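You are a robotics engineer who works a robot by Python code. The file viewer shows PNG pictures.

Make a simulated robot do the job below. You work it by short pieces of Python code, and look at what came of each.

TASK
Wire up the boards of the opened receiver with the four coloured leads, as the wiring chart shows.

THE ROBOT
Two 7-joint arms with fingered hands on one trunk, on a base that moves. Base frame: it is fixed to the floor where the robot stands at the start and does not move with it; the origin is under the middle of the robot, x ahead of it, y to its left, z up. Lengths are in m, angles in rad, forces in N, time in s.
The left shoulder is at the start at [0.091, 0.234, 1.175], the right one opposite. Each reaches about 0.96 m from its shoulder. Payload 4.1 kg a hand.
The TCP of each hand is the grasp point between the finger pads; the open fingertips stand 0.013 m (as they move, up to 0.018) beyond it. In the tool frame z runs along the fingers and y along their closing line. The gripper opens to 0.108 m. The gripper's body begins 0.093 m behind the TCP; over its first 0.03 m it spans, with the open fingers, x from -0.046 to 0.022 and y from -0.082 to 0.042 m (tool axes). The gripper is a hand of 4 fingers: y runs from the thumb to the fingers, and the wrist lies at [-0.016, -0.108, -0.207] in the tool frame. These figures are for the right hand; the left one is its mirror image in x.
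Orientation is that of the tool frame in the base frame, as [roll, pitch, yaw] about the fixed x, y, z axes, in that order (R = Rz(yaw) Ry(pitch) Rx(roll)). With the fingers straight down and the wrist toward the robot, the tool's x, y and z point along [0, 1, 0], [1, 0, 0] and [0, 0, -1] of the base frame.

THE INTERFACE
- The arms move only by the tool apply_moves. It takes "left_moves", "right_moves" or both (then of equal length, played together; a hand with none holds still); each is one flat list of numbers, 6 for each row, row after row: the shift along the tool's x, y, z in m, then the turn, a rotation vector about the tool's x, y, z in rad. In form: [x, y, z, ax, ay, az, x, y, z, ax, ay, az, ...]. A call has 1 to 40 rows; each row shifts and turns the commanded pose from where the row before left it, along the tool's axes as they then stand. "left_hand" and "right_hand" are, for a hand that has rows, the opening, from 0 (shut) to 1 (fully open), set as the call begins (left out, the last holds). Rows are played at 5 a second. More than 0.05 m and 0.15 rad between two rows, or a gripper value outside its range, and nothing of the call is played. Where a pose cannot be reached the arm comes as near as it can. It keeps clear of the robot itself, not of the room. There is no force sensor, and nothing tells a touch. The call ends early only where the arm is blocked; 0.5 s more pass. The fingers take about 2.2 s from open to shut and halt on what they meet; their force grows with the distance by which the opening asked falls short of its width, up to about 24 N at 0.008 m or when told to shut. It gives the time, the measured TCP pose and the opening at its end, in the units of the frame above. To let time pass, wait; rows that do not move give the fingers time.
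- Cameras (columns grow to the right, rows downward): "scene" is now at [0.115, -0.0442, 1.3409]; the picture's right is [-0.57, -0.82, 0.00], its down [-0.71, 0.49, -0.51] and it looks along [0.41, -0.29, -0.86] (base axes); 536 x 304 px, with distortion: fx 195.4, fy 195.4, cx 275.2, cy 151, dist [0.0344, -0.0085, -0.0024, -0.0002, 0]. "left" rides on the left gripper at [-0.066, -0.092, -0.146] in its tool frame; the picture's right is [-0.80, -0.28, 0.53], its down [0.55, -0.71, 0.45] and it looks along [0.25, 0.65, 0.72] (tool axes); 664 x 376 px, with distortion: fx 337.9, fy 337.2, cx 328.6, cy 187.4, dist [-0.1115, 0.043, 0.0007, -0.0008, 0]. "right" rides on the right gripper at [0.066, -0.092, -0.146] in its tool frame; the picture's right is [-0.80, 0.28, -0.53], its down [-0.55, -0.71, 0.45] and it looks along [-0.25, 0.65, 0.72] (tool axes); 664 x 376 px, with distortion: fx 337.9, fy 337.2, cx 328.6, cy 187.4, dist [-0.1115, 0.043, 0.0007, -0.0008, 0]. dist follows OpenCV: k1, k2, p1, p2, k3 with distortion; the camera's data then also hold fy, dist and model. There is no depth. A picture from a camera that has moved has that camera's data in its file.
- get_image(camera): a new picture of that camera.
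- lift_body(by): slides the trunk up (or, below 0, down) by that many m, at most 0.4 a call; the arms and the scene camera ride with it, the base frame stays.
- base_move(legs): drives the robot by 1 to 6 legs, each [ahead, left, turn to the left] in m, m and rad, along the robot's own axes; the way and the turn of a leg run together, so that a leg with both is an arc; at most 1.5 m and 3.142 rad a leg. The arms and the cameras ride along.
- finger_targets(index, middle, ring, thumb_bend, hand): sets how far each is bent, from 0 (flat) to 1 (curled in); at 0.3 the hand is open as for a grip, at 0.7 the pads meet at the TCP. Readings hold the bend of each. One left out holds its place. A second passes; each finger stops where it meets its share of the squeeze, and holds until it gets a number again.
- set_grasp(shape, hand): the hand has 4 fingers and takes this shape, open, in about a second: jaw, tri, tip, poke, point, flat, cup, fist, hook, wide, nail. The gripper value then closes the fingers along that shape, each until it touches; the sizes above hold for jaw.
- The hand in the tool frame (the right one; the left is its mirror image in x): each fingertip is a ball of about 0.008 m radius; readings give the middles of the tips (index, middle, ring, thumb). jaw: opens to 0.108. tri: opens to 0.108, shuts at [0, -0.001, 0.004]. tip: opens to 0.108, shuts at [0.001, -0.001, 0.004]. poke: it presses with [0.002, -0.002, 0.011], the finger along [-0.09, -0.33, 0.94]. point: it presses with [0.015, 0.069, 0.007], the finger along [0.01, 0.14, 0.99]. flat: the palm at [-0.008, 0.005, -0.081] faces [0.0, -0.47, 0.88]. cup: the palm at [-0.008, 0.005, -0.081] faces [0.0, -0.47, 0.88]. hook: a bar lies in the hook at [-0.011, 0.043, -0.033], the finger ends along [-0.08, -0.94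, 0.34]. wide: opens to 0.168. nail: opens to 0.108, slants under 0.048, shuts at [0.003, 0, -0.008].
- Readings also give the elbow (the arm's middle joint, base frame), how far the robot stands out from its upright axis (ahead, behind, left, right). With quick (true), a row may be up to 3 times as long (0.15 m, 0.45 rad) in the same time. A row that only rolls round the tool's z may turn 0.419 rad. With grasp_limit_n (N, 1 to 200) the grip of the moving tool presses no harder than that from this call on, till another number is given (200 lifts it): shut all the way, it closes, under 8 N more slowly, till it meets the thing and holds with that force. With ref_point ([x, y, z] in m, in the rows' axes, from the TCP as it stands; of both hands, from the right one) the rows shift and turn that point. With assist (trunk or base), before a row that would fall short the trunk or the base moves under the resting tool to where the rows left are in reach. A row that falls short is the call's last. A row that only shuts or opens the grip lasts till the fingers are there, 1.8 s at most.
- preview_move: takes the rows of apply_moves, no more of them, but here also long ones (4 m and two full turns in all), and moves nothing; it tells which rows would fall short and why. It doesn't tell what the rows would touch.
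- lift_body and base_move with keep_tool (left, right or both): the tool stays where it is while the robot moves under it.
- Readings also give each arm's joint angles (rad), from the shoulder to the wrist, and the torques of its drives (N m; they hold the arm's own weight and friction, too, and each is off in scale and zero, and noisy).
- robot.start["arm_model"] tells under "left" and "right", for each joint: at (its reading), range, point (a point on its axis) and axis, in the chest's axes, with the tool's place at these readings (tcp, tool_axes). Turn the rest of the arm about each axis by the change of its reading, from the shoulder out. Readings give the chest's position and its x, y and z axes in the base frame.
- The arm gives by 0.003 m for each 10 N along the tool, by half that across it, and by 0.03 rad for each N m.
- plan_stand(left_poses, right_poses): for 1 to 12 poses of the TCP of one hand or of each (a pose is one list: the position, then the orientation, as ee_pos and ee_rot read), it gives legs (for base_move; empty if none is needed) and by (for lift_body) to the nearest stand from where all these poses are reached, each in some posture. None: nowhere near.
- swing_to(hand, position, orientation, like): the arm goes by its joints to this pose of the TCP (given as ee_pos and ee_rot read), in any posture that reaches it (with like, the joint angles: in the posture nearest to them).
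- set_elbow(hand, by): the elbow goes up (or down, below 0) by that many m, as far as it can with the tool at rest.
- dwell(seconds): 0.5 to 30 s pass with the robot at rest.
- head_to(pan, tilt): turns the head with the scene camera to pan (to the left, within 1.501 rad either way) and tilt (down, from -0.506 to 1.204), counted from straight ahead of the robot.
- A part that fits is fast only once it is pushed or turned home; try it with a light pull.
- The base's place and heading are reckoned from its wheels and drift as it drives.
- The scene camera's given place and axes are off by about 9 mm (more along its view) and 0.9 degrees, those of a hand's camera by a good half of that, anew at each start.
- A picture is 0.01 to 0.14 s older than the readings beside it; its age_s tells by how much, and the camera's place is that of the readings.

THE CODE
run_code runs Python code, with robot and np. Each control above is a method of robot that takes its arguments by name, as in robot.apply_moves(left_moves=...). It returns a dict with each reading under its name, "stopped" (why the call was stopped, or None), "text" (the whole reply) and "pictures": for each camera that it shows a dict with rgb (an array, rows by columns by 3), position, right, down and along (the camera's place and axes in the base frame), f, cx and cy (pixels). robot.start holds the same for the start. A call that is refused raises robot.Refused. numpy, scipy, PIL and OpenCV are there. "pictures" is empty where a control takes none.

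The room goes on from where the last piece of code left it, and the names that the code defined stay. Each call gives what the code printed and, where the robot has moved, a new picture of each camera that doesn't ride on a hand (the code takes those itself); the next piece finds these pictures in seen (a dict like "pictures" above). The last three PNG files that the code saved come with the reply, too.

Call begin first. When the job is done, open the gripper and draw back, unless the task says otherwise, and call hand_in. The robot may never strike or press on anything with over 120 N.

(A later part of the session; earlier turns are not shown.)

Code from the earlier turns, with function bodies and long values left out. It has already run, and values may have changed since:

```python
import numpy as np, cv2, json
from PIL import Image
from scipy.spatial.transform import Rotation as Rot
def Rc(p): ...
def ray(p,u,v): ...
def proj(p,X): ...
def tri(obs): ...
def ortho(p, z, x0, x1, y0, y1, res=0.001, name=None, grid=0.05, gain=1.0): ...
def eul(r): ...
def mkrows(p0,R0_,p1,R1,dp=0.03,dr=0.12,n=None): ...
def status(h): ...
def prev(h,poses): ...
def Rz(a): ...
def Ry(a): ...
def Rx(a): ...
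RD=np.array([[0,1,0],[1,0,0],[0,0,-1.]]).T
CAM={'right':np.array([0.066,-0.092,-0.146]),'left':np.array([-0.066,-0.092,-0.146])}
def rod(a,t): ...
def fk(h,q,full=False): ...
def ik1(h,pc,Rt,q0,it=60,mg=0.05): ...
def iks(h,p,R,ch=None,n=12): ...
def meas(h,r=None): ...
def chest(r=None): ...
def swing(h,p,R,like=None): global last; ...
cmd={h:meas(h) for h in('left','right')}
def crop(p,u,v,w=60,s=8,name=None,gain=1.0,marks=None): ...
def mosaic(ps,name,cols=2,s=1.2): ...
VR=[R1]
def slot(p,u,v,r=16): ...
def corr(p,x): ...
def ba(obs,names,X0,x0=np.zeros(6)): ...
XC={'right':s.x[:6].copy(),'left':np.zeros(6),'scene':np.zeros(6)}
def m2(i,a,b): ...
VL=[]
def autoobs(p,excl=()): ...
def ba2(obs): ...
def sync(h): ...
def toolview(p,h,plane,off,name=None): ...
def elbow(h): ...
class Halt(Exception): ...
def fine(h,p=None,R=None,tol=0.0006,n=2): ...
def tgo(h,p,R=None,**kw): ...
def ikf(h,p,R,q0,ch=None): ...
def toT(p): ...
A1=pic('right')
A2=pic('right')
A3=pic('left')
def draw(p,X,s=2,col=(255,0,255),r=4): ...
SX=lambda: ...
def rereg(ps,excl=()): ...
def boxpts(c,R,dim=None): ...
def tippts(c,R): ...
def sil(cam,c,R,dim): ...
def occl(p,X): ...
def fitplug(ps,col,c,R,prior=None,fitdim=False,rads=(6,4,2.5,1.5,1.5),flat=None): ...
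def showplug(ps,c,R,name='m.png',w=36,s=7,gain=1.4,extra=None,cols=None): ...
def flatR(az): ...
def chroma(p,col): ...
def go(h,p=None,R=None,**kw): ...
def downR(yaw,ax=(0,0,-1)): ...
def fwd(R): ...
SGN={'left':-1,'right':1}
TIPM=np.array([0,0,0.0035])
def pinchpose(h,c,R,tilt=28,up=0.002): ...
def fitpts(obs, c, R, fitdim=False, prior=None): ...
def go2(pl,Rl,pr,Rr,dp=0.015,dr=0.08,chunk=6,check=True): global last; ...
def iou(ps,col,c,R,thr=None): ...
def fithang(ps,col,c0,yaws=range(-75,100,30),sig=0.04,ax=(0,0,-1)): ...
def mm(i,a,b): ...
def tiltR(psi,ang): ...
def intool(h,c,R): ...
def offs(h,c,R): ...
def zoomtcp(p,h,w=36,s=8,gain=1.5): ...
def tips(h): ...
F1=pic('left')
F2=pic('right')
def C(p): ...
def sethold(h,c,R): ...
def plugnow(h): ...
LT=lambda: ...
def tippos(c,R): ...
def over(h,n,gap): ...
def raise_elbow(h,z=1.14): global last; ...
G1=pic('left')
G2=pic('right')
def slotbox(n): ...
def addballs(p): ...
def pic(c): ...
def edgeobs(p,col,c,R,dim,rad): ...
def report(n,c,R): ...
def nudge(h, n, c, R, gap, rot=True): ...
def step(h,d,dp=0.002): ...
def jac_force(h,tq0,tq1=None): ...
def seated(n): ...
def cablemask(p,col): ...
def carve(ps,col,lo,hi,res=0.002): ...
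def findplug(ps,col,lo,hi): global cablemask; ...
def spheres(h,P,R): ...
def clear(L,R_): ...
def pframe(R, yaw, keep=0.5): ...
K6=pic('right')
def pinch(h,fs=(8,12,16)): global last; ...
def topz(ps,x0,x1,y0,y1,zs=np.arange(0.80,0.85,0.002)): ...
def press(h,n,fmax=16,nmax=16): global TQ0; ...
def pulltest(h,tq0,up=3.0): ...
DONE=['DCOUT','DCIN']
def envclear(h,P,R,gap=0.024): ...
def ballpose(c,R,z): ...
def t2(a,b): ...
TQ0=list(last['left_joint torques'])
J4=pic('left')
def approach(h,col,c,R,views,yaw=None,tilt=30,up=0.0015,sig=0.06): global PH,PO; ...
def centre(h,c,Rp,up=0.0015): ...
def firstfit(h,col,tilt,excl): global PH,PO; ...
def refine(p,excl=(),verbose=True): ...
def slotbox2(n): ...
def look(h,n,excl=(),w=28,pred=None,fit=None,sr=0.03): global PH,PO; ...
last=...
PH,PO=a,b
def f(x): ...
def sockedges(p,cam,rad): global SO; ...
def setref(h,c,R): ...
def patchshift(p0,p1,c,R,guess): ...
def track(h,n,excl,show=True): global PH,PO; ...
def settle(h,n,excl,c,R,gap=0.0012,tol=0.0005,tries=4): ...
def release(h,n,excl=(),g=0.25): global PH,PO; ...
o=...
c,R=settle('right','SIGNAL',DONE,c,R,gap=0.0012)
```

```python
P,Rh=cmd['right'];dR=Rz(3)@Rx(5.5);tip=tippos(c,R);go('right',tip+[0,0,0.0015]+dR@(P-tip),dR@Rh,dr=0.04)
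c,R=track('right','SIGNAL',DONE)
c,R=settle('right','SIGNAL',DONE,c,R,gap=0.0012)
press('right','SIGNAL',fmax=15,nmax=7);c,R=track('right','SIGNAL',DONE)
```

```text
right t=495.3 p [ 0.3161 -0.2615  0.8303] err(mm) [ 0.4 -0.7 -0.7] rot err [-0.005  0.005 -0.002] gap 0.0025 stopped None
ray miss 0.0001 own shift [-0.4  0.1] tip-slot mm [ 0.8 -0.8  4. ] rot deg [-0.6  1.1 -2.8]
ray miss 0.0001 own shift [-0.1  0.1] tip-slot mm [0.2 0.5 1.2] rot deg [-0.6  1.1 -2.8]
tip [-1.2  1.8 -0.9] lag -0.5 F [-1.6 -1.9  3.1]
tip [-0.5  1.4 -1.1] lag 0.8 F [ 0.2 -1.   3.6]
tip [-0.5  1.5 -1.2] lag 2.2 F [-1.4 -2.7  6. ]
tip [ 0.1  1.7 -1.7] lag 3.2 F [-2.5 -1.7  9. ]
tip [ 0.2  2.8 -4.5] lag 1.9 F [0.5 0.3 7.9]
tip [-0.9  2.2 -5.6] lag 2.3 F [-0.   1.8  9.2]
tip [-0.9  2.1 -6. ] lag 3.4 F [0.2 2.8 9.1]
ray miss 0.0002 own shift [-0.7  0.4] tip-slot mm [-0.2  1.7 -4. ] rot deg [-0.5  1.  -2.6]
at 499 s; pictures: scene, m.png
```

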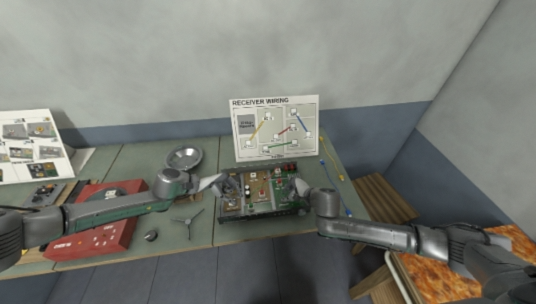

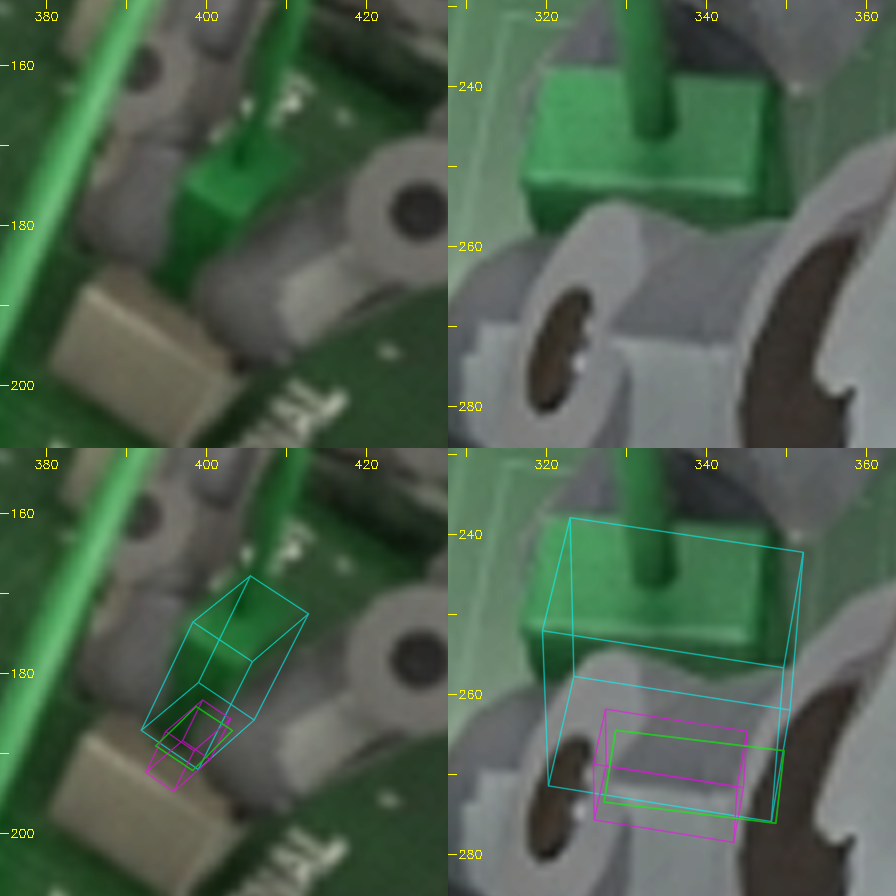

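```python
step('right',[0,-2.0,0.5]);print(jac_force('right',TQ0));step('right',[0,-1.0,-1.5]);print(jac_force('right',TQ0))
for k in range(6):
    go('right',cmd['right'][0]-[0,0.0002,0.0015],quiet=True);F=jac_force('right',TQ0);print(meas('right')[0],np.round(F,1))
    if F[2]>16:break
PO=pic('left');PH=pic('right');refine(PO,DONE+['SIGNAL'],False);refine(PH,DONE+['SIGNAL'],False);showplug([PO,PH],*seated('SIGNAL'),w=26,s=8,gain=1.7)
```

```text
right t=499.4 p [ 0.3143 -0.2601  0.8214] err(mm) [-0.6  2.   3.2] rot err [-0.003  0.003  0.002] gap 0.0029 stopped None
   tq [5.26, 17.85, 6.65, 2.91, -0.23, -1.57, -0.31] [0.0008, 0.0079, 0.0057] [0.0008, -0.0109, 0.0028]
[1.9129 5.4979 7.5655]
right t=499.7 p [ 0.3139 -0.2603  0.821 ] err(mm) [-1.   2.7  4.3] rot err [-0.     0.     0.002] gap 0.0029 stopped None
   tq [4.51, 17.13, 5.28, 2.8, -0.15, -1.69, -0.35] [0.0029, 0.0083, 0.0054] [0.0008, -0.0109, 0.0028]
[2.2122 4.4851 9.4982]
[ 0.3134 -0.2618  0.8188] [0.3 3.3 7.9]
[ 0.3129 -0.2618  0.8184] [ 1.   2.8 10.6]
[ 0.3131 -0.2618  0.8183] [-1.9  2.5 13. ]
[ 0.3139 -0.2616  0.8184] [ 2.2  5.  12.6]
[ 0.3137 -0.2616  0.8183] [ 4.5  5.6 16.2]
at 503 s; pictures: scene, m.png
```

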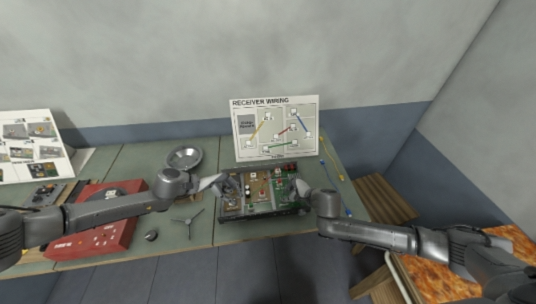

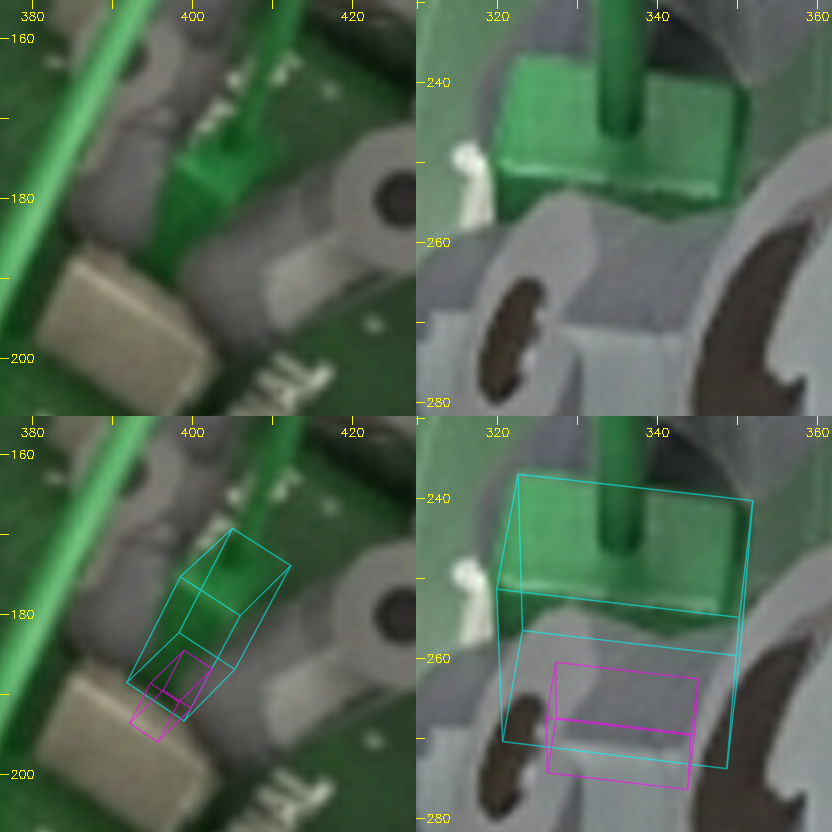

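```python
def reseat(h,n,tilt=30,g=0.2,excl=()):
    global TQ0
    p,Rt=pinchpose(h,*seated(n),tilt=tilt,up=0.0035);sync(h);go(h,p+[0,0,0.0015],Rt,dp=0.003,dr=0.04,quiet=True);fine(h,n=1)
    pinch(h,fs=(10,16));TQ0=list(last[h+'_joint torques']);z0=meas(h)[0][2]
    for k in range(9):
        go(h,cmd[h][0]-[0,0,0.0015],quiet=True);F=jac_force(h,TQ0)
        if F[2]>17:break
    print('pressed',np.round(F,1),'sank mm %.1f'%((z0-meas(h)[0][2])*1000));pulltest(h,TQ0,up=3);release(h,n,excl,g)
P=meas('right')[0];go('right',P+[0,0,-0.0005],dp=0.004,quiet=True)
go('right',grip=0.2,quiet=True);go('right',grip=0.2,quiet=True)
reseat('right','SIGNAL',excl=DONE);DONE.append('SIGNAL')
sync('right');P,Rh=cmd['right'];go('right',P+[0,-0.012,0.022],Rh,dp=0.008);go('right',P+[0,-0.07,0.06],Rh,dp=0.015)
mosaic([pic('left'),pic('right')],'m.png')
```

```text
right t=507.5 p [ 0.3136 -0.266   0.8267] err(mm) [-0.7 -0.3  0.6] rot err [0.001 0.005 0.005] gap 0.0239 stopped None
right tips [-0.0001  0.0153  0.0046] [ 0.0005 -0.0159  0.0035] dist 0.0312 gap 0.0143
right tips [0.001  0.0093 0.0054] [ 0.0004 -0.0127  0.0028] dist 0.0222 gap 0.0037
10 right tips [0.0007 0.0096 0.0034] [ 0.0003 -0.0124  0.0032] dist 0.0220 gap 0.0041
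16 right tips [0.0016 0.0081 0.0049] [ 0.0003 -0.0124  0.0032] dist 0.0206 gap 0.0039
pressed [ 1.4  0.8 17.3] sank mm 2.8
   F [-0.  -2.7  5.8] rise mm 1.6
   F [-0.7 -1.5 -4.1] rise mm 2.1
   F [-0.8 -4.8 17.1] rise mm 0.4
   F [ 0.8 -3.9  5.5] rise mm 1.3
right t=527.0 p [ 0.3144 -0.2764  0.8447] err(mm) [1.3 0.9 1. ] rot err [ 0.    -0.002  0.   ] gap 0.0214 stopped None
right t=528.5 p [ 0.3138 -0.3348  0.8817] err(mm) [0.8 0.6 0. ] rot err [ 0.003 -0.002  0.001] gap 0.0214 stopped None
at 528 s; pictures: scene, m2.png, m.png
```

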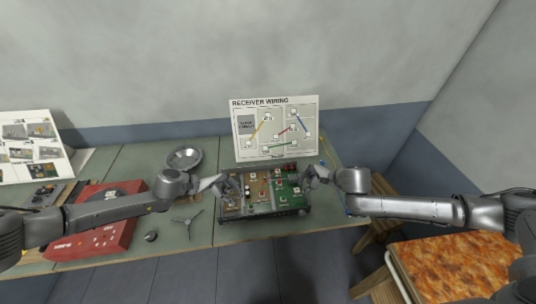

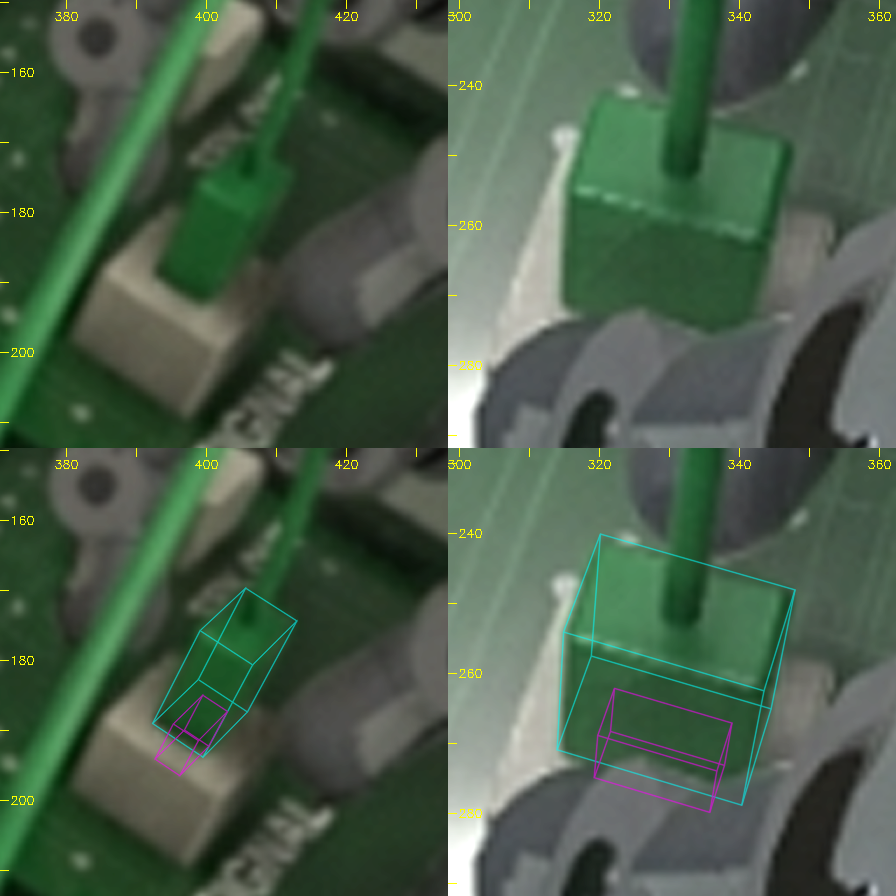

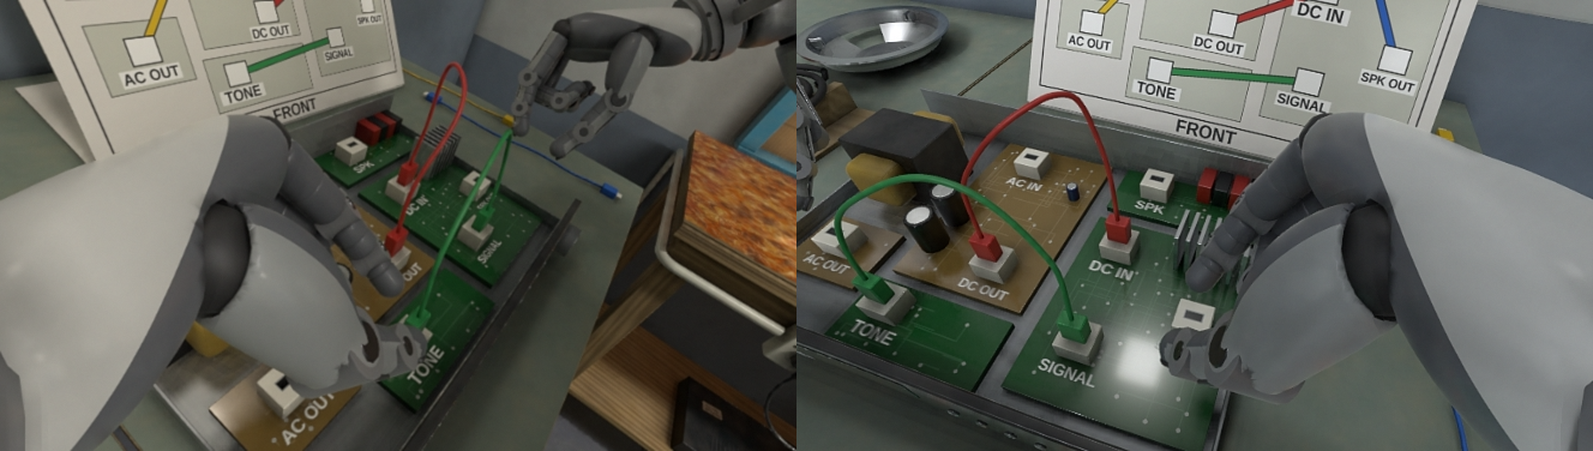

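```python
sync('left');tgo('left',[0.31,-0.03,0.94],Rz(-20)@Rx(-40)@RD);tgo('left',[0.36,-0.05,1.04],Rx(-28)@RD)
sync('right');tgo('right',[0.38,-0.50,0.92],Rz(45)@Rx(10)@RD);Y1=pic('right')
last=robot.set_grasp(shape='nail',hand='right');go('right',grip=0.27,quiet=True)
Rr=Rz(88)@RD;print(ikf('right',[0.404,-0.551,0.785],Rr,last['right_joint angles']))
tgo('right',[0.404,-0.551,0.84],Rr,dp=0.02);fine('right',n=1);Y2=pic('right');print(elbow('right'),last['right_joint angles'])
c,R=fitplug([Y2],'yellow',[0.404,-0.551,0.785],flatR(180),flat=0.7853)
showplug([Y2],c,R,w=30,s=7);mosaic([Y1,Y2],'m2.png')
```

```text
left t=529.6 p [ 0.3108 -0.0315  0.9418] err(mm) [ 0.8 -1.5  1.8] rot err [-0.     0.001  0.011] gap 0.0162 stopped None
left t=531.0 p [ 0.3629 -0.0526  1.0414] err(mm) [ 2.9 -2.6  1.4] rot err [0.003 0.001 0.001] gap 0.0162 stopped None
right t=534.1 p [ 0.3807 -0.499   0.9208] err(mm) [0.7 1.  0.8] rot err [-0.001 -0.007 -0.004] gap 0.0213 stopped None
(0.0001, 0.49, array([ 0.94,  0.79, -1.86,  0.52, -0.21,  1.12,  0.93]), array([ 0.13, -0.61,  1.17]))
right t=540.0 p [ 0.4077 -0.5526  0.8396] err(mm) [ 3.7 -1.6 -0.4] rot err [ 0.001 -0.004  0.001] gap 0.0295 stopped None
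right t=540.8 p [ 0.4021 -0.55    0.8417] err(mm) [-1.9  1.   1.7] rot err [-0.006  0.005  0.003] gap 0.0295 stopped None
[ 0.1433 -0.6419  1.2567] [1.168, 0.944, -2.176, 0.883, 0.016, 0.976, 0.901]
fit n [62] med res px 0.51 c [ 0.4039 -0.5525  0.7853] axis [-0.9992 -0.0389 -0.0003] width [ 0.0389 -0.9992 -0.0001]
at 541 s; pictures: scene, m.png, m2.png
```

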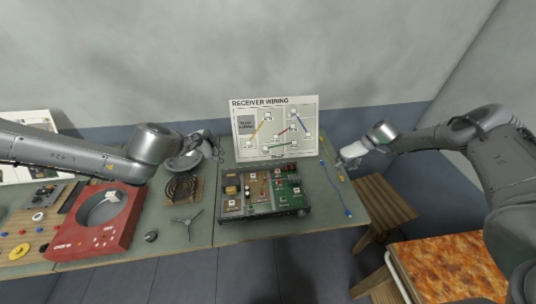

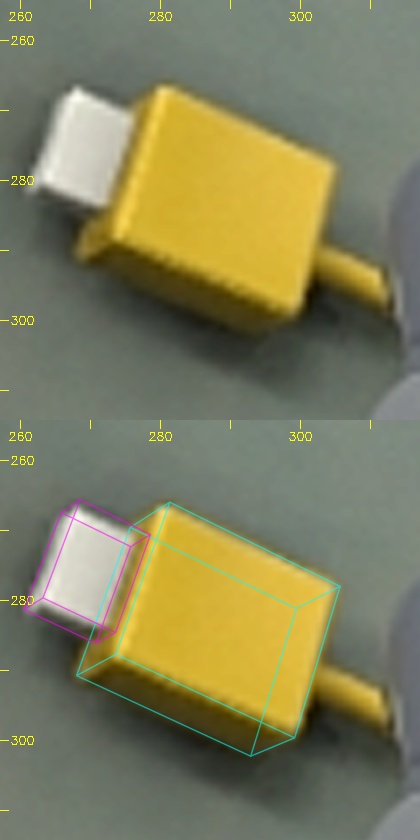

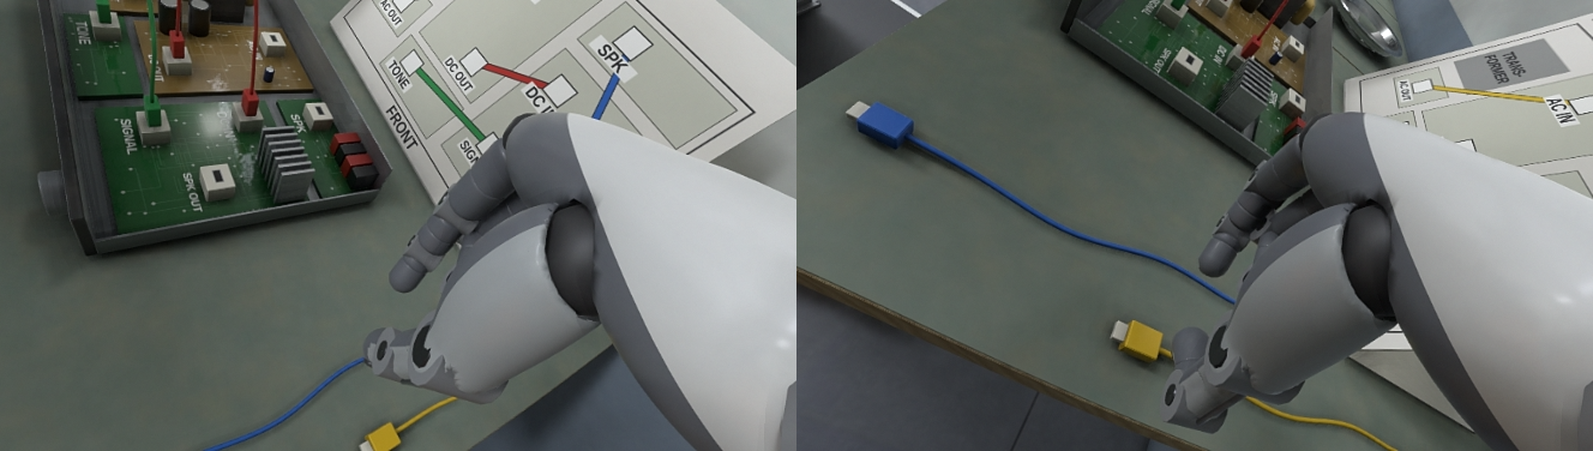

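```python
def nailpick(h,col,c,Rr):
    global TQ0,last
    p=np.array([c[0],c[1],0])-Rr@np.array([0.0005*SGN[h],0,0])
    sync(h);go(h,p+[0,0,0.80],Rr,dp=0.012,quiet=True);fine(h,n=1)
    Y=pic(h);c2,R2=fitplug([Y],col,c,R,flat=0.7853,rads=(3,2,1.5));e=c2-c;print('shift',e*1000)
    if np.linalg.norm(e)<0.004:p[:2]+=e[:2]
    sync(h);go(h,p+[0,0,0.787],Rr,dp=0.005);TQ0=list(last[h+'_joint torques'])
    for k in range(7):
        go(h,cmd[h][0]+[0,0,-0.0015],quiet=True);F=jac_force(h,TQ0);print(meas(h)[0],np.round(F,1))
        if F[2]>4 and meas(h)[0][2]<0.784:break
    go(h,cmd[h][0]+[0,0,0.0007],quiet=True)
    go(h,grip=0.0,grasp_limit_n=5,quiet=True);tips(h);go(h,grip=0.0,quiet=True);tips(h)
    go(h,cmd[h][0]+[0,0,0.032],dp=0.008);tips(h)
last=robot.lift_body(by=-0.05,keep_tool='both');print(last['stopped'],elbow('left'),elbow('right'));sync('left');sync('right')
nailpick('right','yellow',c,Rz(92)@RD)
Y3=pic('right');last=robot.dwell(seconds=1.5);tips('right');Y4=pic('right');mosaic([zoomtcp(Y3,'right',36,7),zoomtcp(Y4,'right',36,7)],'m.png',2,1)
```

```text
None [0.1231 0.3259 1.392 ] [ 0.1347 -0.6561  1.2514]
right t=543.6 p [ 0.4054 -0.5529  0.7994] err(mm) [ 1.  -0.4 -0.6] rot err [ 0.001 -0.003 -0.   ] gap 0.0295 stopped None
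fit n [45] med res px 0.49 c [ 0.4035 -0.5525  0.7853] axis [-0.9994 -0.0348 -0.0005] width [ 0.0348 -0.9994 -0.0002]
shift [-0.4248  0.0149 -0.0045]
right t=544.7 p [ 0.4034 -0.5524  0.7859] err(mm) [-0.6  0.1 -1.1] rot err [-0.003 -0.     0.007] gap 0.0295 stopped None
[ 0.4028 -0.5508  0.7854] [ 0.1 -0.3 -0. ]
[ 0.4032 -0.551   0.7838] [ 0.1 -0.4  0.7]
[ 0.4012 -0.5521  0.7816] [ 0.2 -0.1  0.2]
[ 0.4019 -0.5519  0.7805] [ 0.3 -1.   2.8]
[ 0.4023 -0.5515  0.7802] [-0.9 -1.5  4.9]
right tips [ 0.0021  0.0138 -0.0078] [ 0.0011 -0.0139 -0.0088] dist 0.0277 gap 0.0127
right tips [ 0.0021  0.0138 -0.0078] [ 0.0011 -0.0139 -0.0088] dist 0.0277 gap 0.0124
right t=552.1 p [ 0.4024 -0.5527  0.8108] err(mm) [-1.6 -0.2 -1.4] rot err [-0.005 -0.002  0.007] gap 0.0116 stopped None
right tips [ 0.0021  0.0138 -0.0078] [ 0.0011 -0.0139 -0.0088] dist 0.0277 gap 0.0116
right tips [ 0.0021  0.0138 -0.0078] [ 0.0011 -0.0139 -0.0088] dist 0.0277 gap 0.0115
at 554 s; pictures: scene, m.png
```

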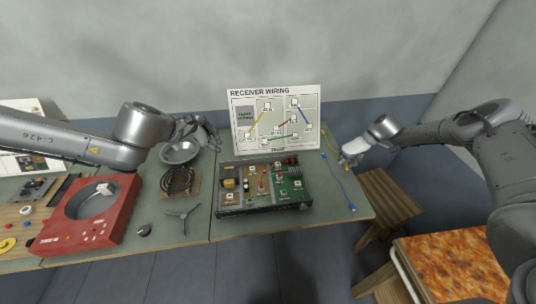

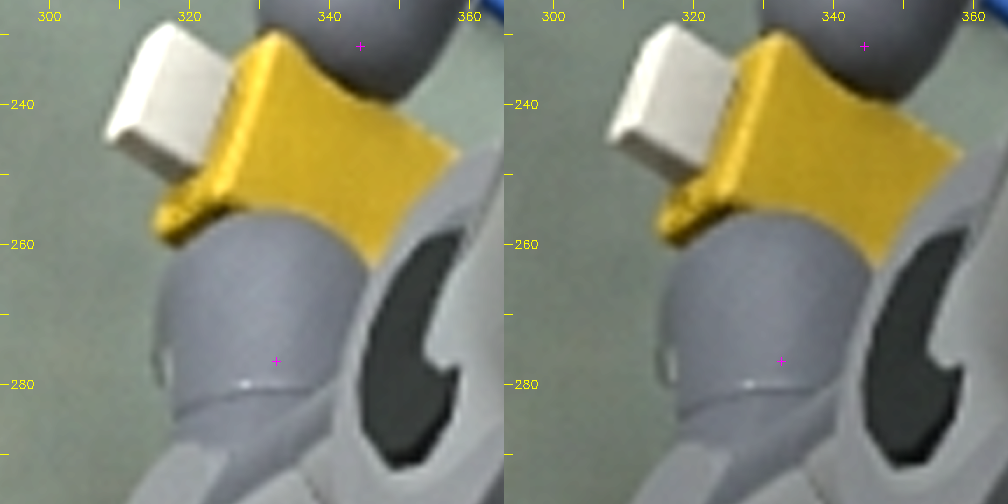

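```python
sync('right');tgo('right',[0.44,-0.545,0.90],Rz(88)@RD,dp=0.012)
tgo('right',[0.49,-0.535,1.0],Rz(80)@RD,dp=0.012)
tgo('right',[0.48,-0.53,1.10],Rz(75)@RD,dp=0.012);tips('right')
last=robot.lift_body(by=0.05);sync('left');sync('right')
tgo('right',[0.34,-0.39,1.19],Rz(75)@RD,dp=0.012);tips('right');print(elbow('right'),last['right_joint angles'])
tgo('left',[0.41,-0.32,0.99],Rz(-15)@Rx(-28)@RD,grip=0.33);print(elbow('left'),last['left_joint angles'],clear(meas('left'),meas('right')))
last=robot.dwell(seconds=1.5);M0=pic('right');M1=pic('left');mosaic([M1,M0],'m.png')
```

```text
right t=556.4 p [ 0.4393 -0.5448  0.9024] err(mm) [-0.7  0.2  2.4] rot err [-0.     0.002 -0.001] gap 0.0115 stopped None
right t=559.4 p [ 0.4907 -0.5341  0.9995] err(mm) [ 0.7  0.9 -0.5] rot err [ 0.002 -0.001 -0.   ] gap 0.0119 stopped None
right t=562.3 p [ 0.4805 -0.5294  1.0998] err(mm) [ 0.5  0.6 -0.2] rot err [-0.001  0.001  0.002] gap 0.0116 stopped None
right tips [ 0.0025  0.0133 -0.0074] [ 0.0012 -0.0156 -0.0088] dist 0.0290 gap 0.0116
right t=568.7 p [ 0.3363 -0.3882  1.1911] err(mm) [-3.7  1.8  1.1] rot err [-0.002  0.    -0.007] gap 0.0113 stopped None
right tips [ 0.0025  0.0133 -0.0074] [ 0.0013 -0.0161 -0.0083] dist 0.0294 gap 0.0113
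[ 0.0614 -0.6803  1.4947] [1.97, 1.356, -2.173, 1.77, -0.497, 0.74, 1.967]
left t=572.5 p [ 0.4096 -0.3192  0.9901] err(mm) [-0.4  0.8  0.1] rot err [-0.002  0.003  0.001] gap 0.0318 stopped None
[0.2392 0.0999 1.3417] [1.614, 0.449, -2.016, 1.621, 0.374, -0.442, 2.419] (0.06, (17, 0))
at 574 s; pictures: scene, m.png
```

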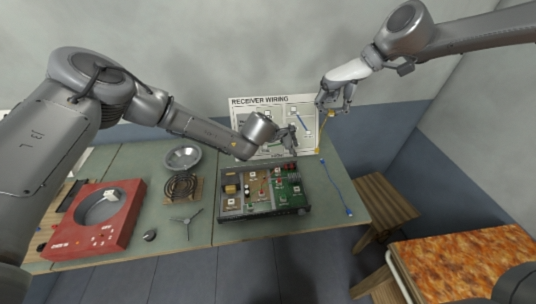

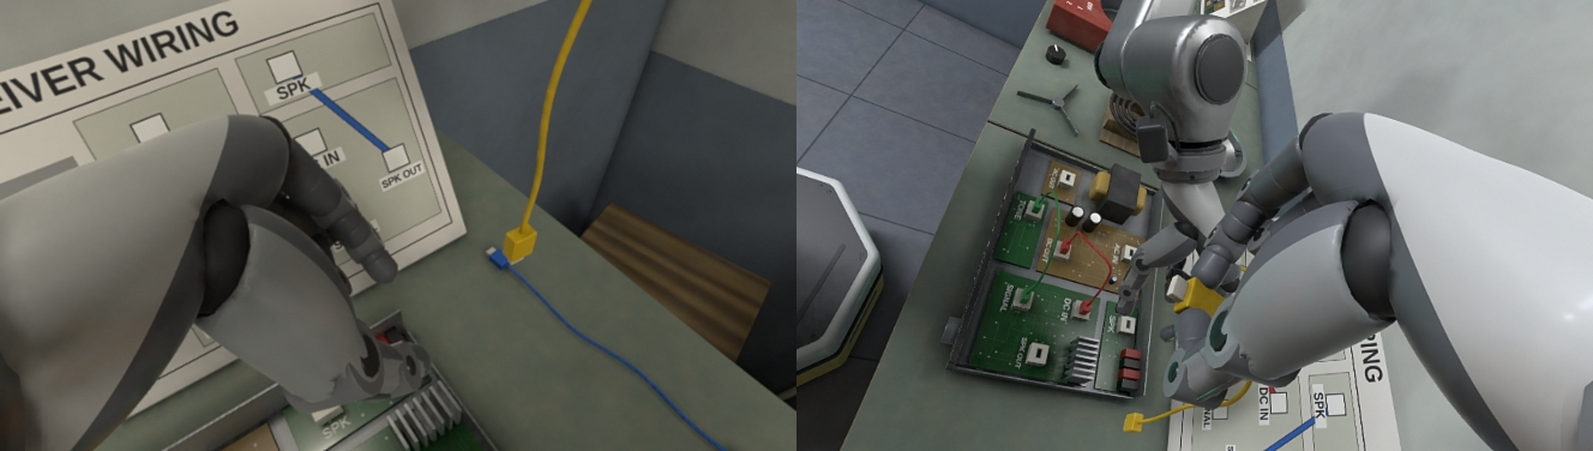

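```python
c0,e=tri([(C(M1),*mm(0,519,244)),(C(M0),*mm(1,1132,422))]);print(c0,e)
tgo('left',c0+[0.02,0.07,-0.015],Rz(-20)@Rx(-38)@RD,dp=0.02);last=robot.dwell(seconds=0.5);M2=pic('left')
c,R=fithang([M0,M1,M2],'yellow',c0,sig=0.06,yaws=(-60,-30,0,30));showplug([M1,M2,M0],c,R,w=28,s=6,name='m2.png',gain=1.1)
```

```text
[ 0.4201 -0.4081  0.9613] [0.0003, 0.0003]
left t=575.1 p [ 0.438  -0.3368  0.9476] err(mm) [-2.1  1.2  1.3] rot err [ 0.    -0.001  0.001] gap 0.0318 stopped None
iou 0.828 [ 0.4199 -0.4082  0.9627] axis [-0.0397 -0.0276 -0.9988] yaw -4.1
iou 0.828 [ 0.4199 -0.4082  0.9627] axis [-0.0398 -0.0275 -0.9988] yaw -4.1
iou 0.792 [ 0.4205 -0.408   0.9622] axis [-0.0713  0.0175 -0.9973] yaw 6.1
iou 0.723 [ 0.4192 -0.4071  0.9644] axis [-0.0997  0.1561 -0.9827] yaw -58.2
at 576 s; pictures: scene, m2.png
```

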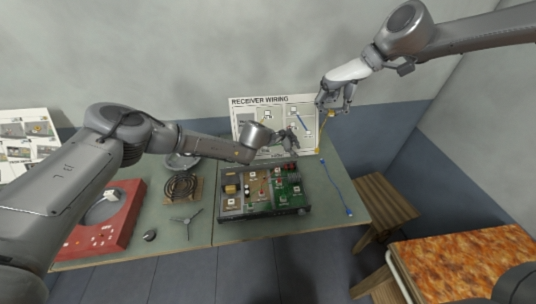

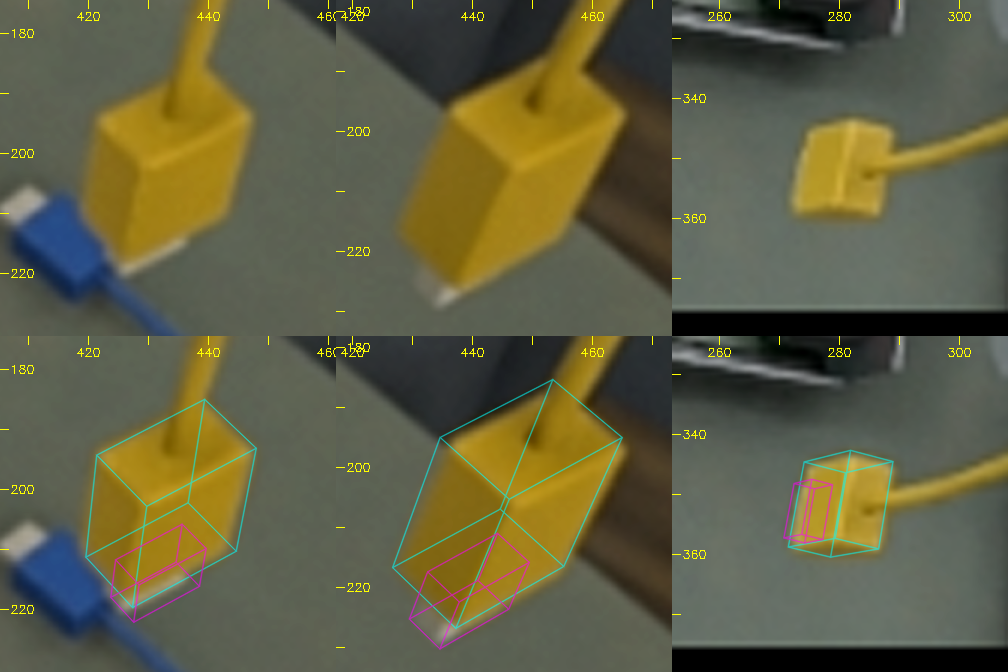

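```python
c2,R2,Rp=approach('left','yellow',c,R,[M0,M1,M2],tilt=28,up=0.002)
c3,R3=fitplug([PO,PH],'yellow',c2,R2,rads=(3,2,1.5),prior=lambda c_,R_:Rot.from_matrix(R_@R2.T).as_rotvec()/0.02);print(offs('left',c3,Rp))
```

```text
clearance (0.026, (17, 0))
iou 0.844 [ 0.4196 -0.4082  0.9625] axis [-0.0373 -0.0161 -0.9992] yaw -5.2
left t=578.9 p [ 0.4202 -0.4067  0.9684] err(mm) [ 0.3 -0.2  0.9] rot err [0.003 0.004 0.003] gap 0.0318 stopped None
fit n [56] med res px 0.16 c [ 0.42   -0.4107  0.9625] axis [-0.0099 -0.0054 -0.9999] width [ 0.0871  0.9962 -0.0062]
pinch middle in plug frame mm [ 3.5996 -0.76   -1.8438]
fit n [55, 56] med res px 0.32 c [ 0.4177 -0.4099  0.9676] axis [ 0.0087 -0.0246 -0.9997] width [ 0.1007  0.9946 -0.0236]
[3.1261 1.8179 3.2145]
at 580 s; pictures: scene, m.png
```

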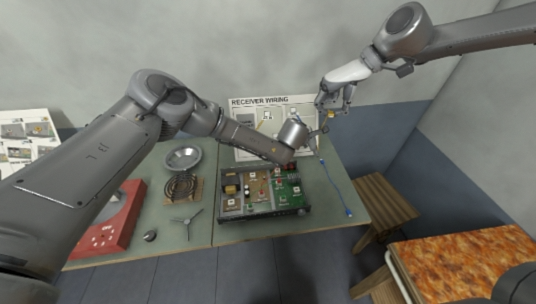

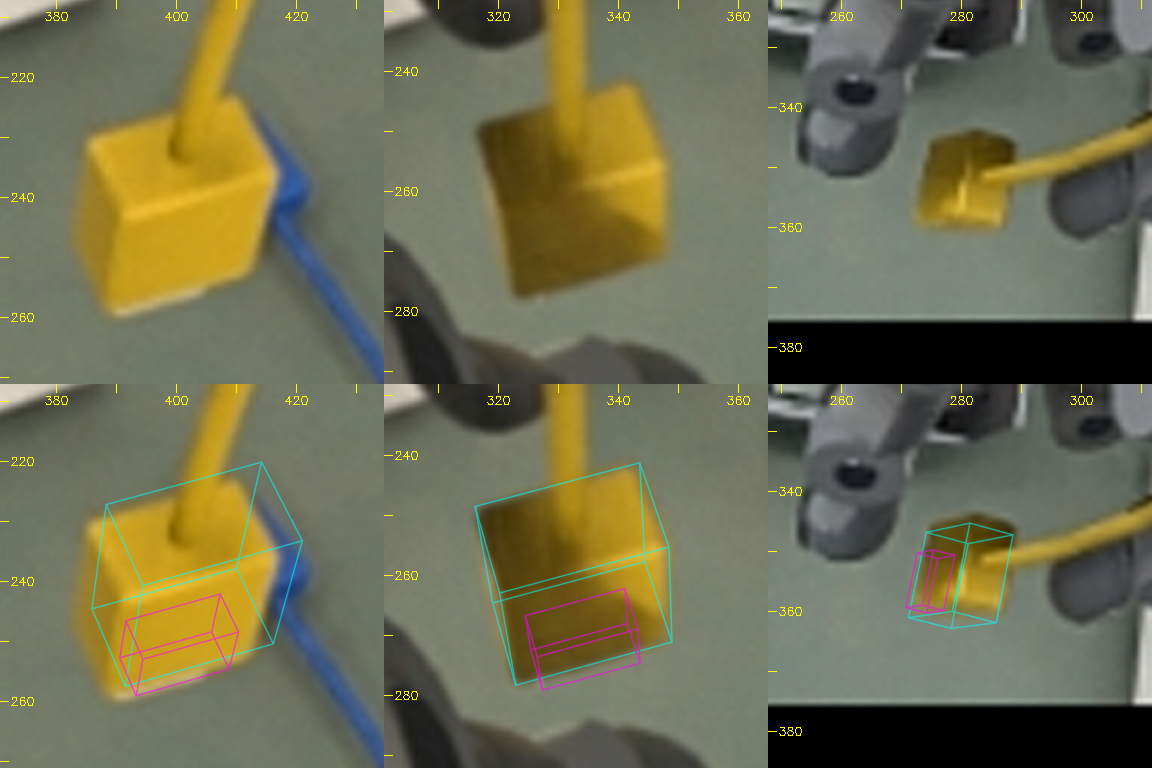

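```python
for p in(PH,M2,M1,G1,F1,J4,PO,Y3,K6):
    h=p['cam'];P,Rh=p['hands'][h];print(h,Rh.T@(p['position']-P),Rh.T@Rc(p)[:,2],Rh.T@Rc(p)[:,0],np.round(proj(corr(p,XC[h]),P+Rh@TIPM)[0],1))
print(last['left_fingertips'],proj(C(PH),c2))
```

```text
left [-0.0666 -0.0917 -0.1442] [0.2497 0.65   0.7178] [-0.7973 -0.2826  0.5333] [328.2 259.5]
left [-0.0658 -0.0924 -0.1448] [0.2491 0.6489 0.719 ] [-0.7993 -0.2814  0.5309] [328.9 257.6]
left [-0.0645 -0.0916 -0.1462] [0.2485 0.6499 0.7182] [-0.7978 -0.2832  0.5323] [332.8 259. ]
left [-0.0654 -0.093  -0.1461] [0.2494 0.6491 0.7187] [-0.7982 -0.2824  0.5321] [330.6 257.1]
left [-0.0644 -0.0911 -0.1448] [0.2495 0.6497 0.7181] [-0.7986 -0.2814  0.532 ] [332.  258.6]
left [-0.0658 -0.0925 -0.1456] [0.2499 0.6489 0.7186] [-0.7973 -0.2832  0.533 ] [330.2 257.8]
right [ 0.065  -0.0918 -0.1464] [-0.2489  0.6484  0.7195] [-0.7964  0.2858 -0.533 ] [326.1 258.7]
right [ 0.0661 -0.0913 -0.1451] [-0.2468  0.6513  0.7176] [-0.7981  0.2834 -0.5317] [328.9 261.1]
right [ 0.0666 -0.092  -0.1451] [-0.2496  0.649   0.7187] [-0.7982  0.2824 -0.5321] [329.7 259.2]
[[0.0004, 0.0248, 0.0053], [0.009, -0.0035, -0.051], [0.0267, -0.0076, -0.0599], [0.0023, -0.0256, 0.0026]] [[332.9888 260.1202]]
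at 580 s; pictures: none, as the robot has not moved
```

```python
MR={}
for h,ps in(('left',[PH,M2,M1,G1,F1,J4,A3]+VL),('right',[PO,Y3,K6,A1,A2,G2,F2]+VR)):
    ps=[p for p in ps];Ms=[p['hands'][h][1].T@Rc(p) for p in ps if p['cam']==h];MR[h]=Rot.from_matrix(Ms).mean().as_matrix()
def tight(p):
    h=p['cam'];P,Rh=p['hands'][h];q=dict(p);q['position']=P+Rh@CAM[h];q['right'],q['down'],q['along']=(Rh@MR[h]).T;return q
TC=lambda h:np.array([0.001*SGN[h],-0.001,0.004])
def offs(h,c,R):
    P,Rh=meas(h);return R.T@(P+Rh@TC(h)-c)*1000
def ownfit(h,col,c1,R1):
    global PH
    PH=pic(h);c2,R2=fitplug([tight(PH)],col,c1,R1,rads=(5,3,2,1.5),prior=lambda c_,R_:np.r_[(c_[2]-c1[2])/0.0001,Rot.from_matrix(R_@R1.T).as_rotvec()/0.02]);return c2,R2
c2,R2=ownfit('left','yellow',c2,R2);print(offs('left',c2,Rp))
if np.abs(offs('left',c2,Rp)-[0,0,-2]).max()>1.2: centre('left',c2,Rp,up=0.002)
pinch('left');N1=pic('left')
sync('left');sync('right')
go2([0.41,-0.33,1.03],Rx(-25)@RD,[0.37,-0.46,1.12],Rz(75)@Rx(10)@RD,dp=0.012);print(clear(meas('left'),meas('right')))
mosaic([N1,pic('left'),pic('right')],'m.png');tips('left');tips('right')
```

```text
fit n [56] med res px 0.13 c [ 0.4203 -0.4095  0.9625] axis [-0.0099  0.0013 -0.9999] width [0.0739 0.9973 0.0006]
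[ 0.3352 -1.5583 -2.8686]
left t=580.2 p [ 0.4221 -0.4072  0.9682] err(mm) [ 0.7 -0.3  1.6] rot err [0.001 0.004 0.003] gap 0.0318 stopped None
left tips [-0.0013  0.0144  0.0039] [-0.0001 -0.0154  0.003 ] dist 0.0298 gap 0.0143
left tips [-0.0011  0.0101  0.0046] [ 0.0001 -0.0115  0.0029] dist 0.0217 gap 0.0059
8 left tips [-0.0016  0.0088  0.0049] [ 0.     -0.0114  0.0031] dist 0.0203 gap 0.0052
12 left tips [-0.0016  0.0089  0.0042] [-0.001  -0.0109  0.0033] dist 0.0198 gap 0.0055
16 left tips [-0.0048  0.0093  0.0047] [-0.001  -0.0109  0.0033] dist 0.0206 gap 0.0043
left t=589.2 p [ 0.409  -0.3298  1.0286] err(mm) [-1.   0.2 -1.4] rot err [-0.007  0.001 -0.004] gap 0.0045 stopped None
right t=589.2 p [ 0.3706 -0.4626  1.1192] err(mm) [ 0.6 -2.6 -0.8] rot err [ 0.002 -0.003  0.001] gap 0.0116 stopped None
(0.085, (17, 3))
left tips [-0.0048  0.0093  0.0047] [-0.0007 -0.0098  0.0021] dist 0.0197 gap 0.0045
right tips [ 0.0025  0.0133 -0.0074] [ 0.0013 -0.0161 -0.0083] dist 0.0294 gap 0.0116
at 589 s; pictures: scene, m.png
```

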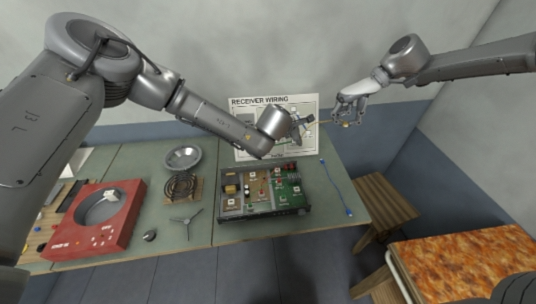

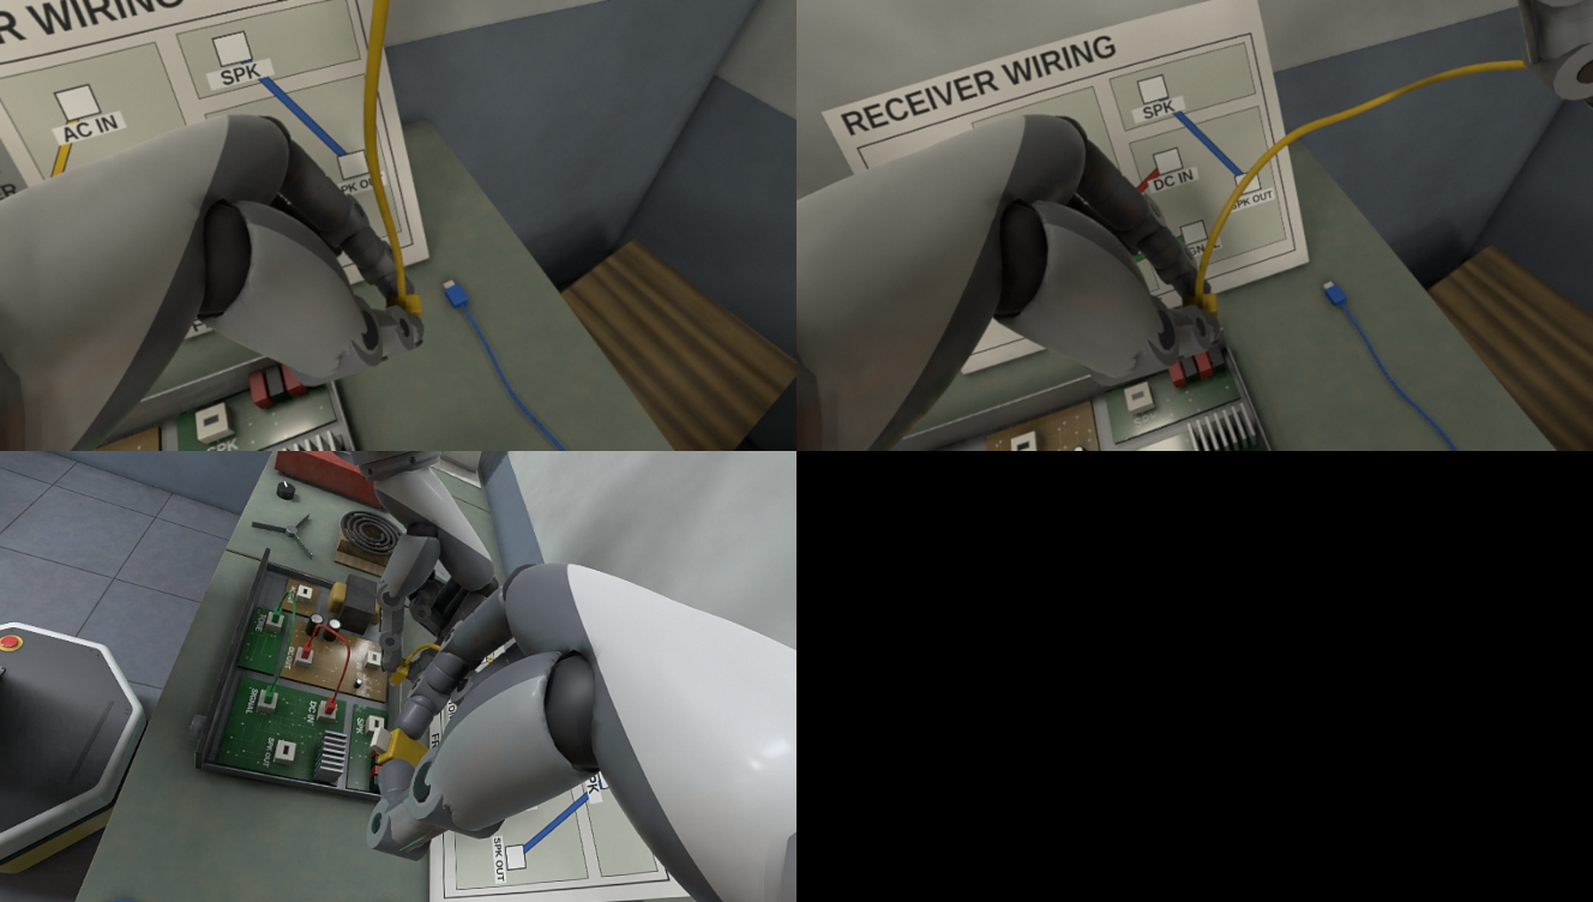

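```python
go('left',grip=0.0,grasp_limit_n=13,quiet=True)
sync('left');sync('right')
go2([0.42,-0.31,1.11],Rx(-8)@RD,[0.37,-0.44,0.98],Rz(60)@Rx(10)@RD,dp=0.012);print(clear(meas('left'),meas('right')))
tgo('right',[0.385,-0.42,0.95],Rz(55)@Rx(0)@RD,dp=0.012);print(clear(meas('left'),meas('right')))
go('right',grip=0.42,quiet=True);go('right',grip=0.42,quiet=True)
sync('right');go('right',[0.38,-0.46,0.99],Rz(45)@Rx(10)@RD,dp=0.012);go('right',[0.41,-0.49,0.97],Rx(30)@RD,dp=0.015)
last=robot.set_grasp(shape='tip',hand='right');go('right',grip=0.33,quiet=True);last=robot.dwell(seconds=2)
M0=pic('left');M1=pic('right');mosaic([M0,M1],'m.png');tips('left');Image.fromarray(zoomtcp(M0,'left',30,7,gain=1.3)).save('m2.png')
```

```text
left t=593.3 p [ 0.42   -0.3089  1.1111] err(mm) [-0.   1.1  1.1] rot err [ 0.002 -0.006  0.002] gap 0.0049 stopped None
right t=593.3 p [ 0.369  -0.4397  0.9818] err(mm) [-1.   0.3  1.8] rot err [ 0.003 -0.004  0.   ] gap 0.0116 stopped None
(0.094, (1, 4))
right t=594.6 p [ 0.3843 -0.4197  0.9506] err(mm) [-0.7  0.3  0.6] rot err [0.002 0.002 0.001] gap 0.0116 stopped None
(0.084, (1, 13))
right t=598.2 p [ 0.3797 -0.4593  0.9891] err(mm) [-0.3  0.7 -0.9] rot err [-0.001 -0.001  0.001] gap 0.0453 stopped None
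right t=601.8 p [ 0.4101 -0.4888  0.9689] err(mm) [ 0.1  1.2 -1.1] rot err [-0.001 -0.002 -0.002] gap 0.0453 stopped None
left tips [-0.0089  0.0088  0.0046] [-0.0008 -0.0097  0.0036] dist 0.0202 gap 0.0051
at 607 s; pictures: scene, m.png, m2.png
```

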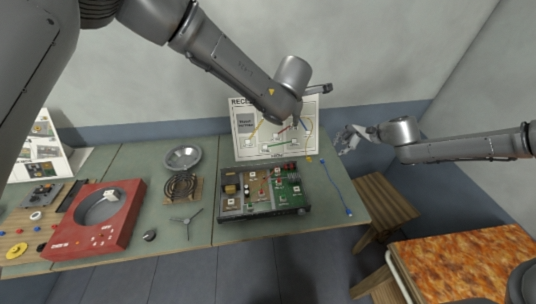

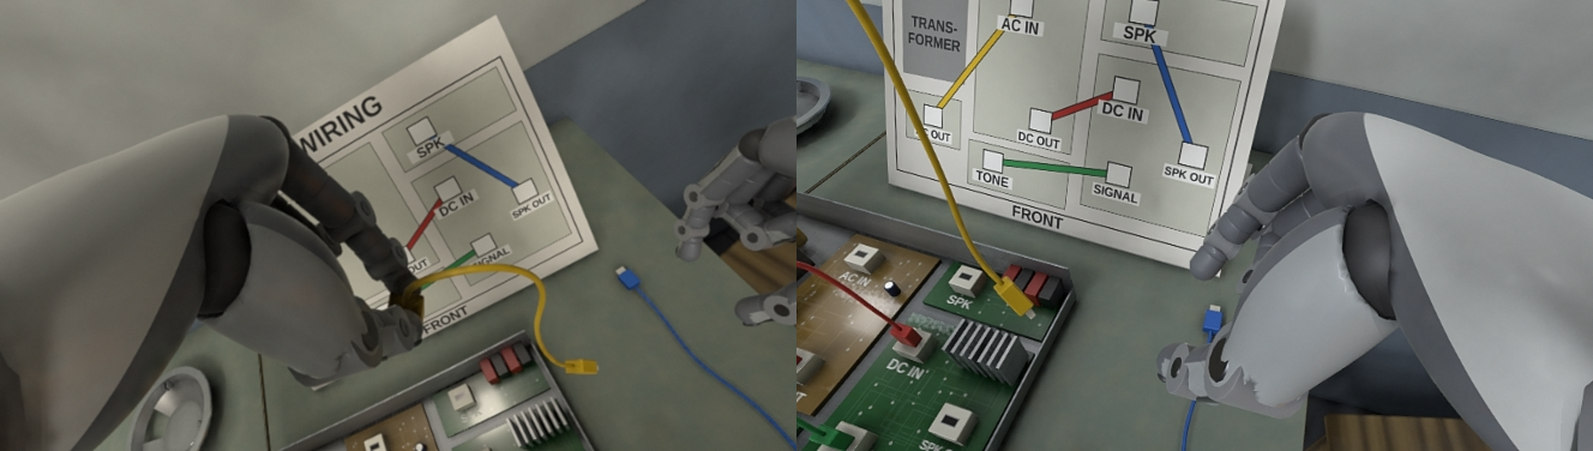

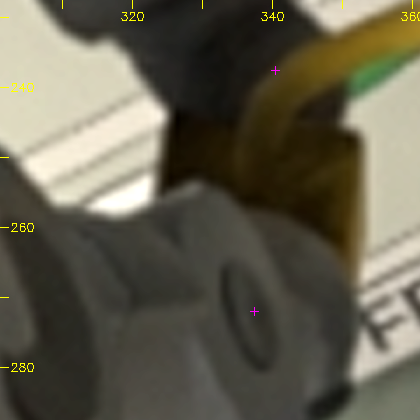

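```python
go('left',grip=0.0,grasp_limit_n=9,quiet=True);tips('left')
M0=pic('left');M1=pic('right')
c0=findplug([M0,M1],'yellow',(0.36,-0.45,0.89),(0.46,-0.35,0.98));print(c0)
sync('right');tgo('right',c0+[0.0,-0.065,-0.01],Rz(-15)@Rx(35)@RD,dp=0.025);M2=pic('right');M3=pic('left');tips('left')
c,R=fithang([M1,M2,M3],'yellow',c0,sig=0.4,ax=(-0.15,-0.45,-0.88),yaws=(-60,-30,0,30));showplug([M1,M2,M3],c,R,w=28,s=6,gain=1.1)
```

```text
left tips [-0.0008  0.0096  0.0032] [-0.0015 -0.0109  0.0032] dist 0.0205 gap 0.0062
carve 956 [ 0.406 -0.392  0.89 ] [ 0.43  -0.372  0.95 ]
[ 0.418 -0.382  0.917]
right t=608.7 p [ 0.4198 -0.4465  0.9075] err(mm) [1.8 0.5 0.5] rot err [-0.004  0.001  0.002] gap 0.0375 stopped None
left tips [-0.0006  0.0093  0.0047] [-0.0015 -0.0109  0.0032] dist 0.0203 gap 0.0047
iou 0.522 [ 0.399  -0.4058  0.9619] axis [-0.2265 -0.8813 -0.4146] yaw -25.8
iou 0.398 [ 0.407  -0.3951  0.9436] axis [ 0.0387 -0.5333 -0.8451] yaw -1.2
iou 0.389 [ 0.4082 -0.3934  0.9408] axis [ 0.0282 -0.5163 -0.856 ] yaw -0.5
iou 0.382 [ 0.4094 -0.3918  0.938 ] axis [ 0.0358 -0.5054 -0.8621] yaw 0.8
at 609 s; pictures: scene, m.png
```

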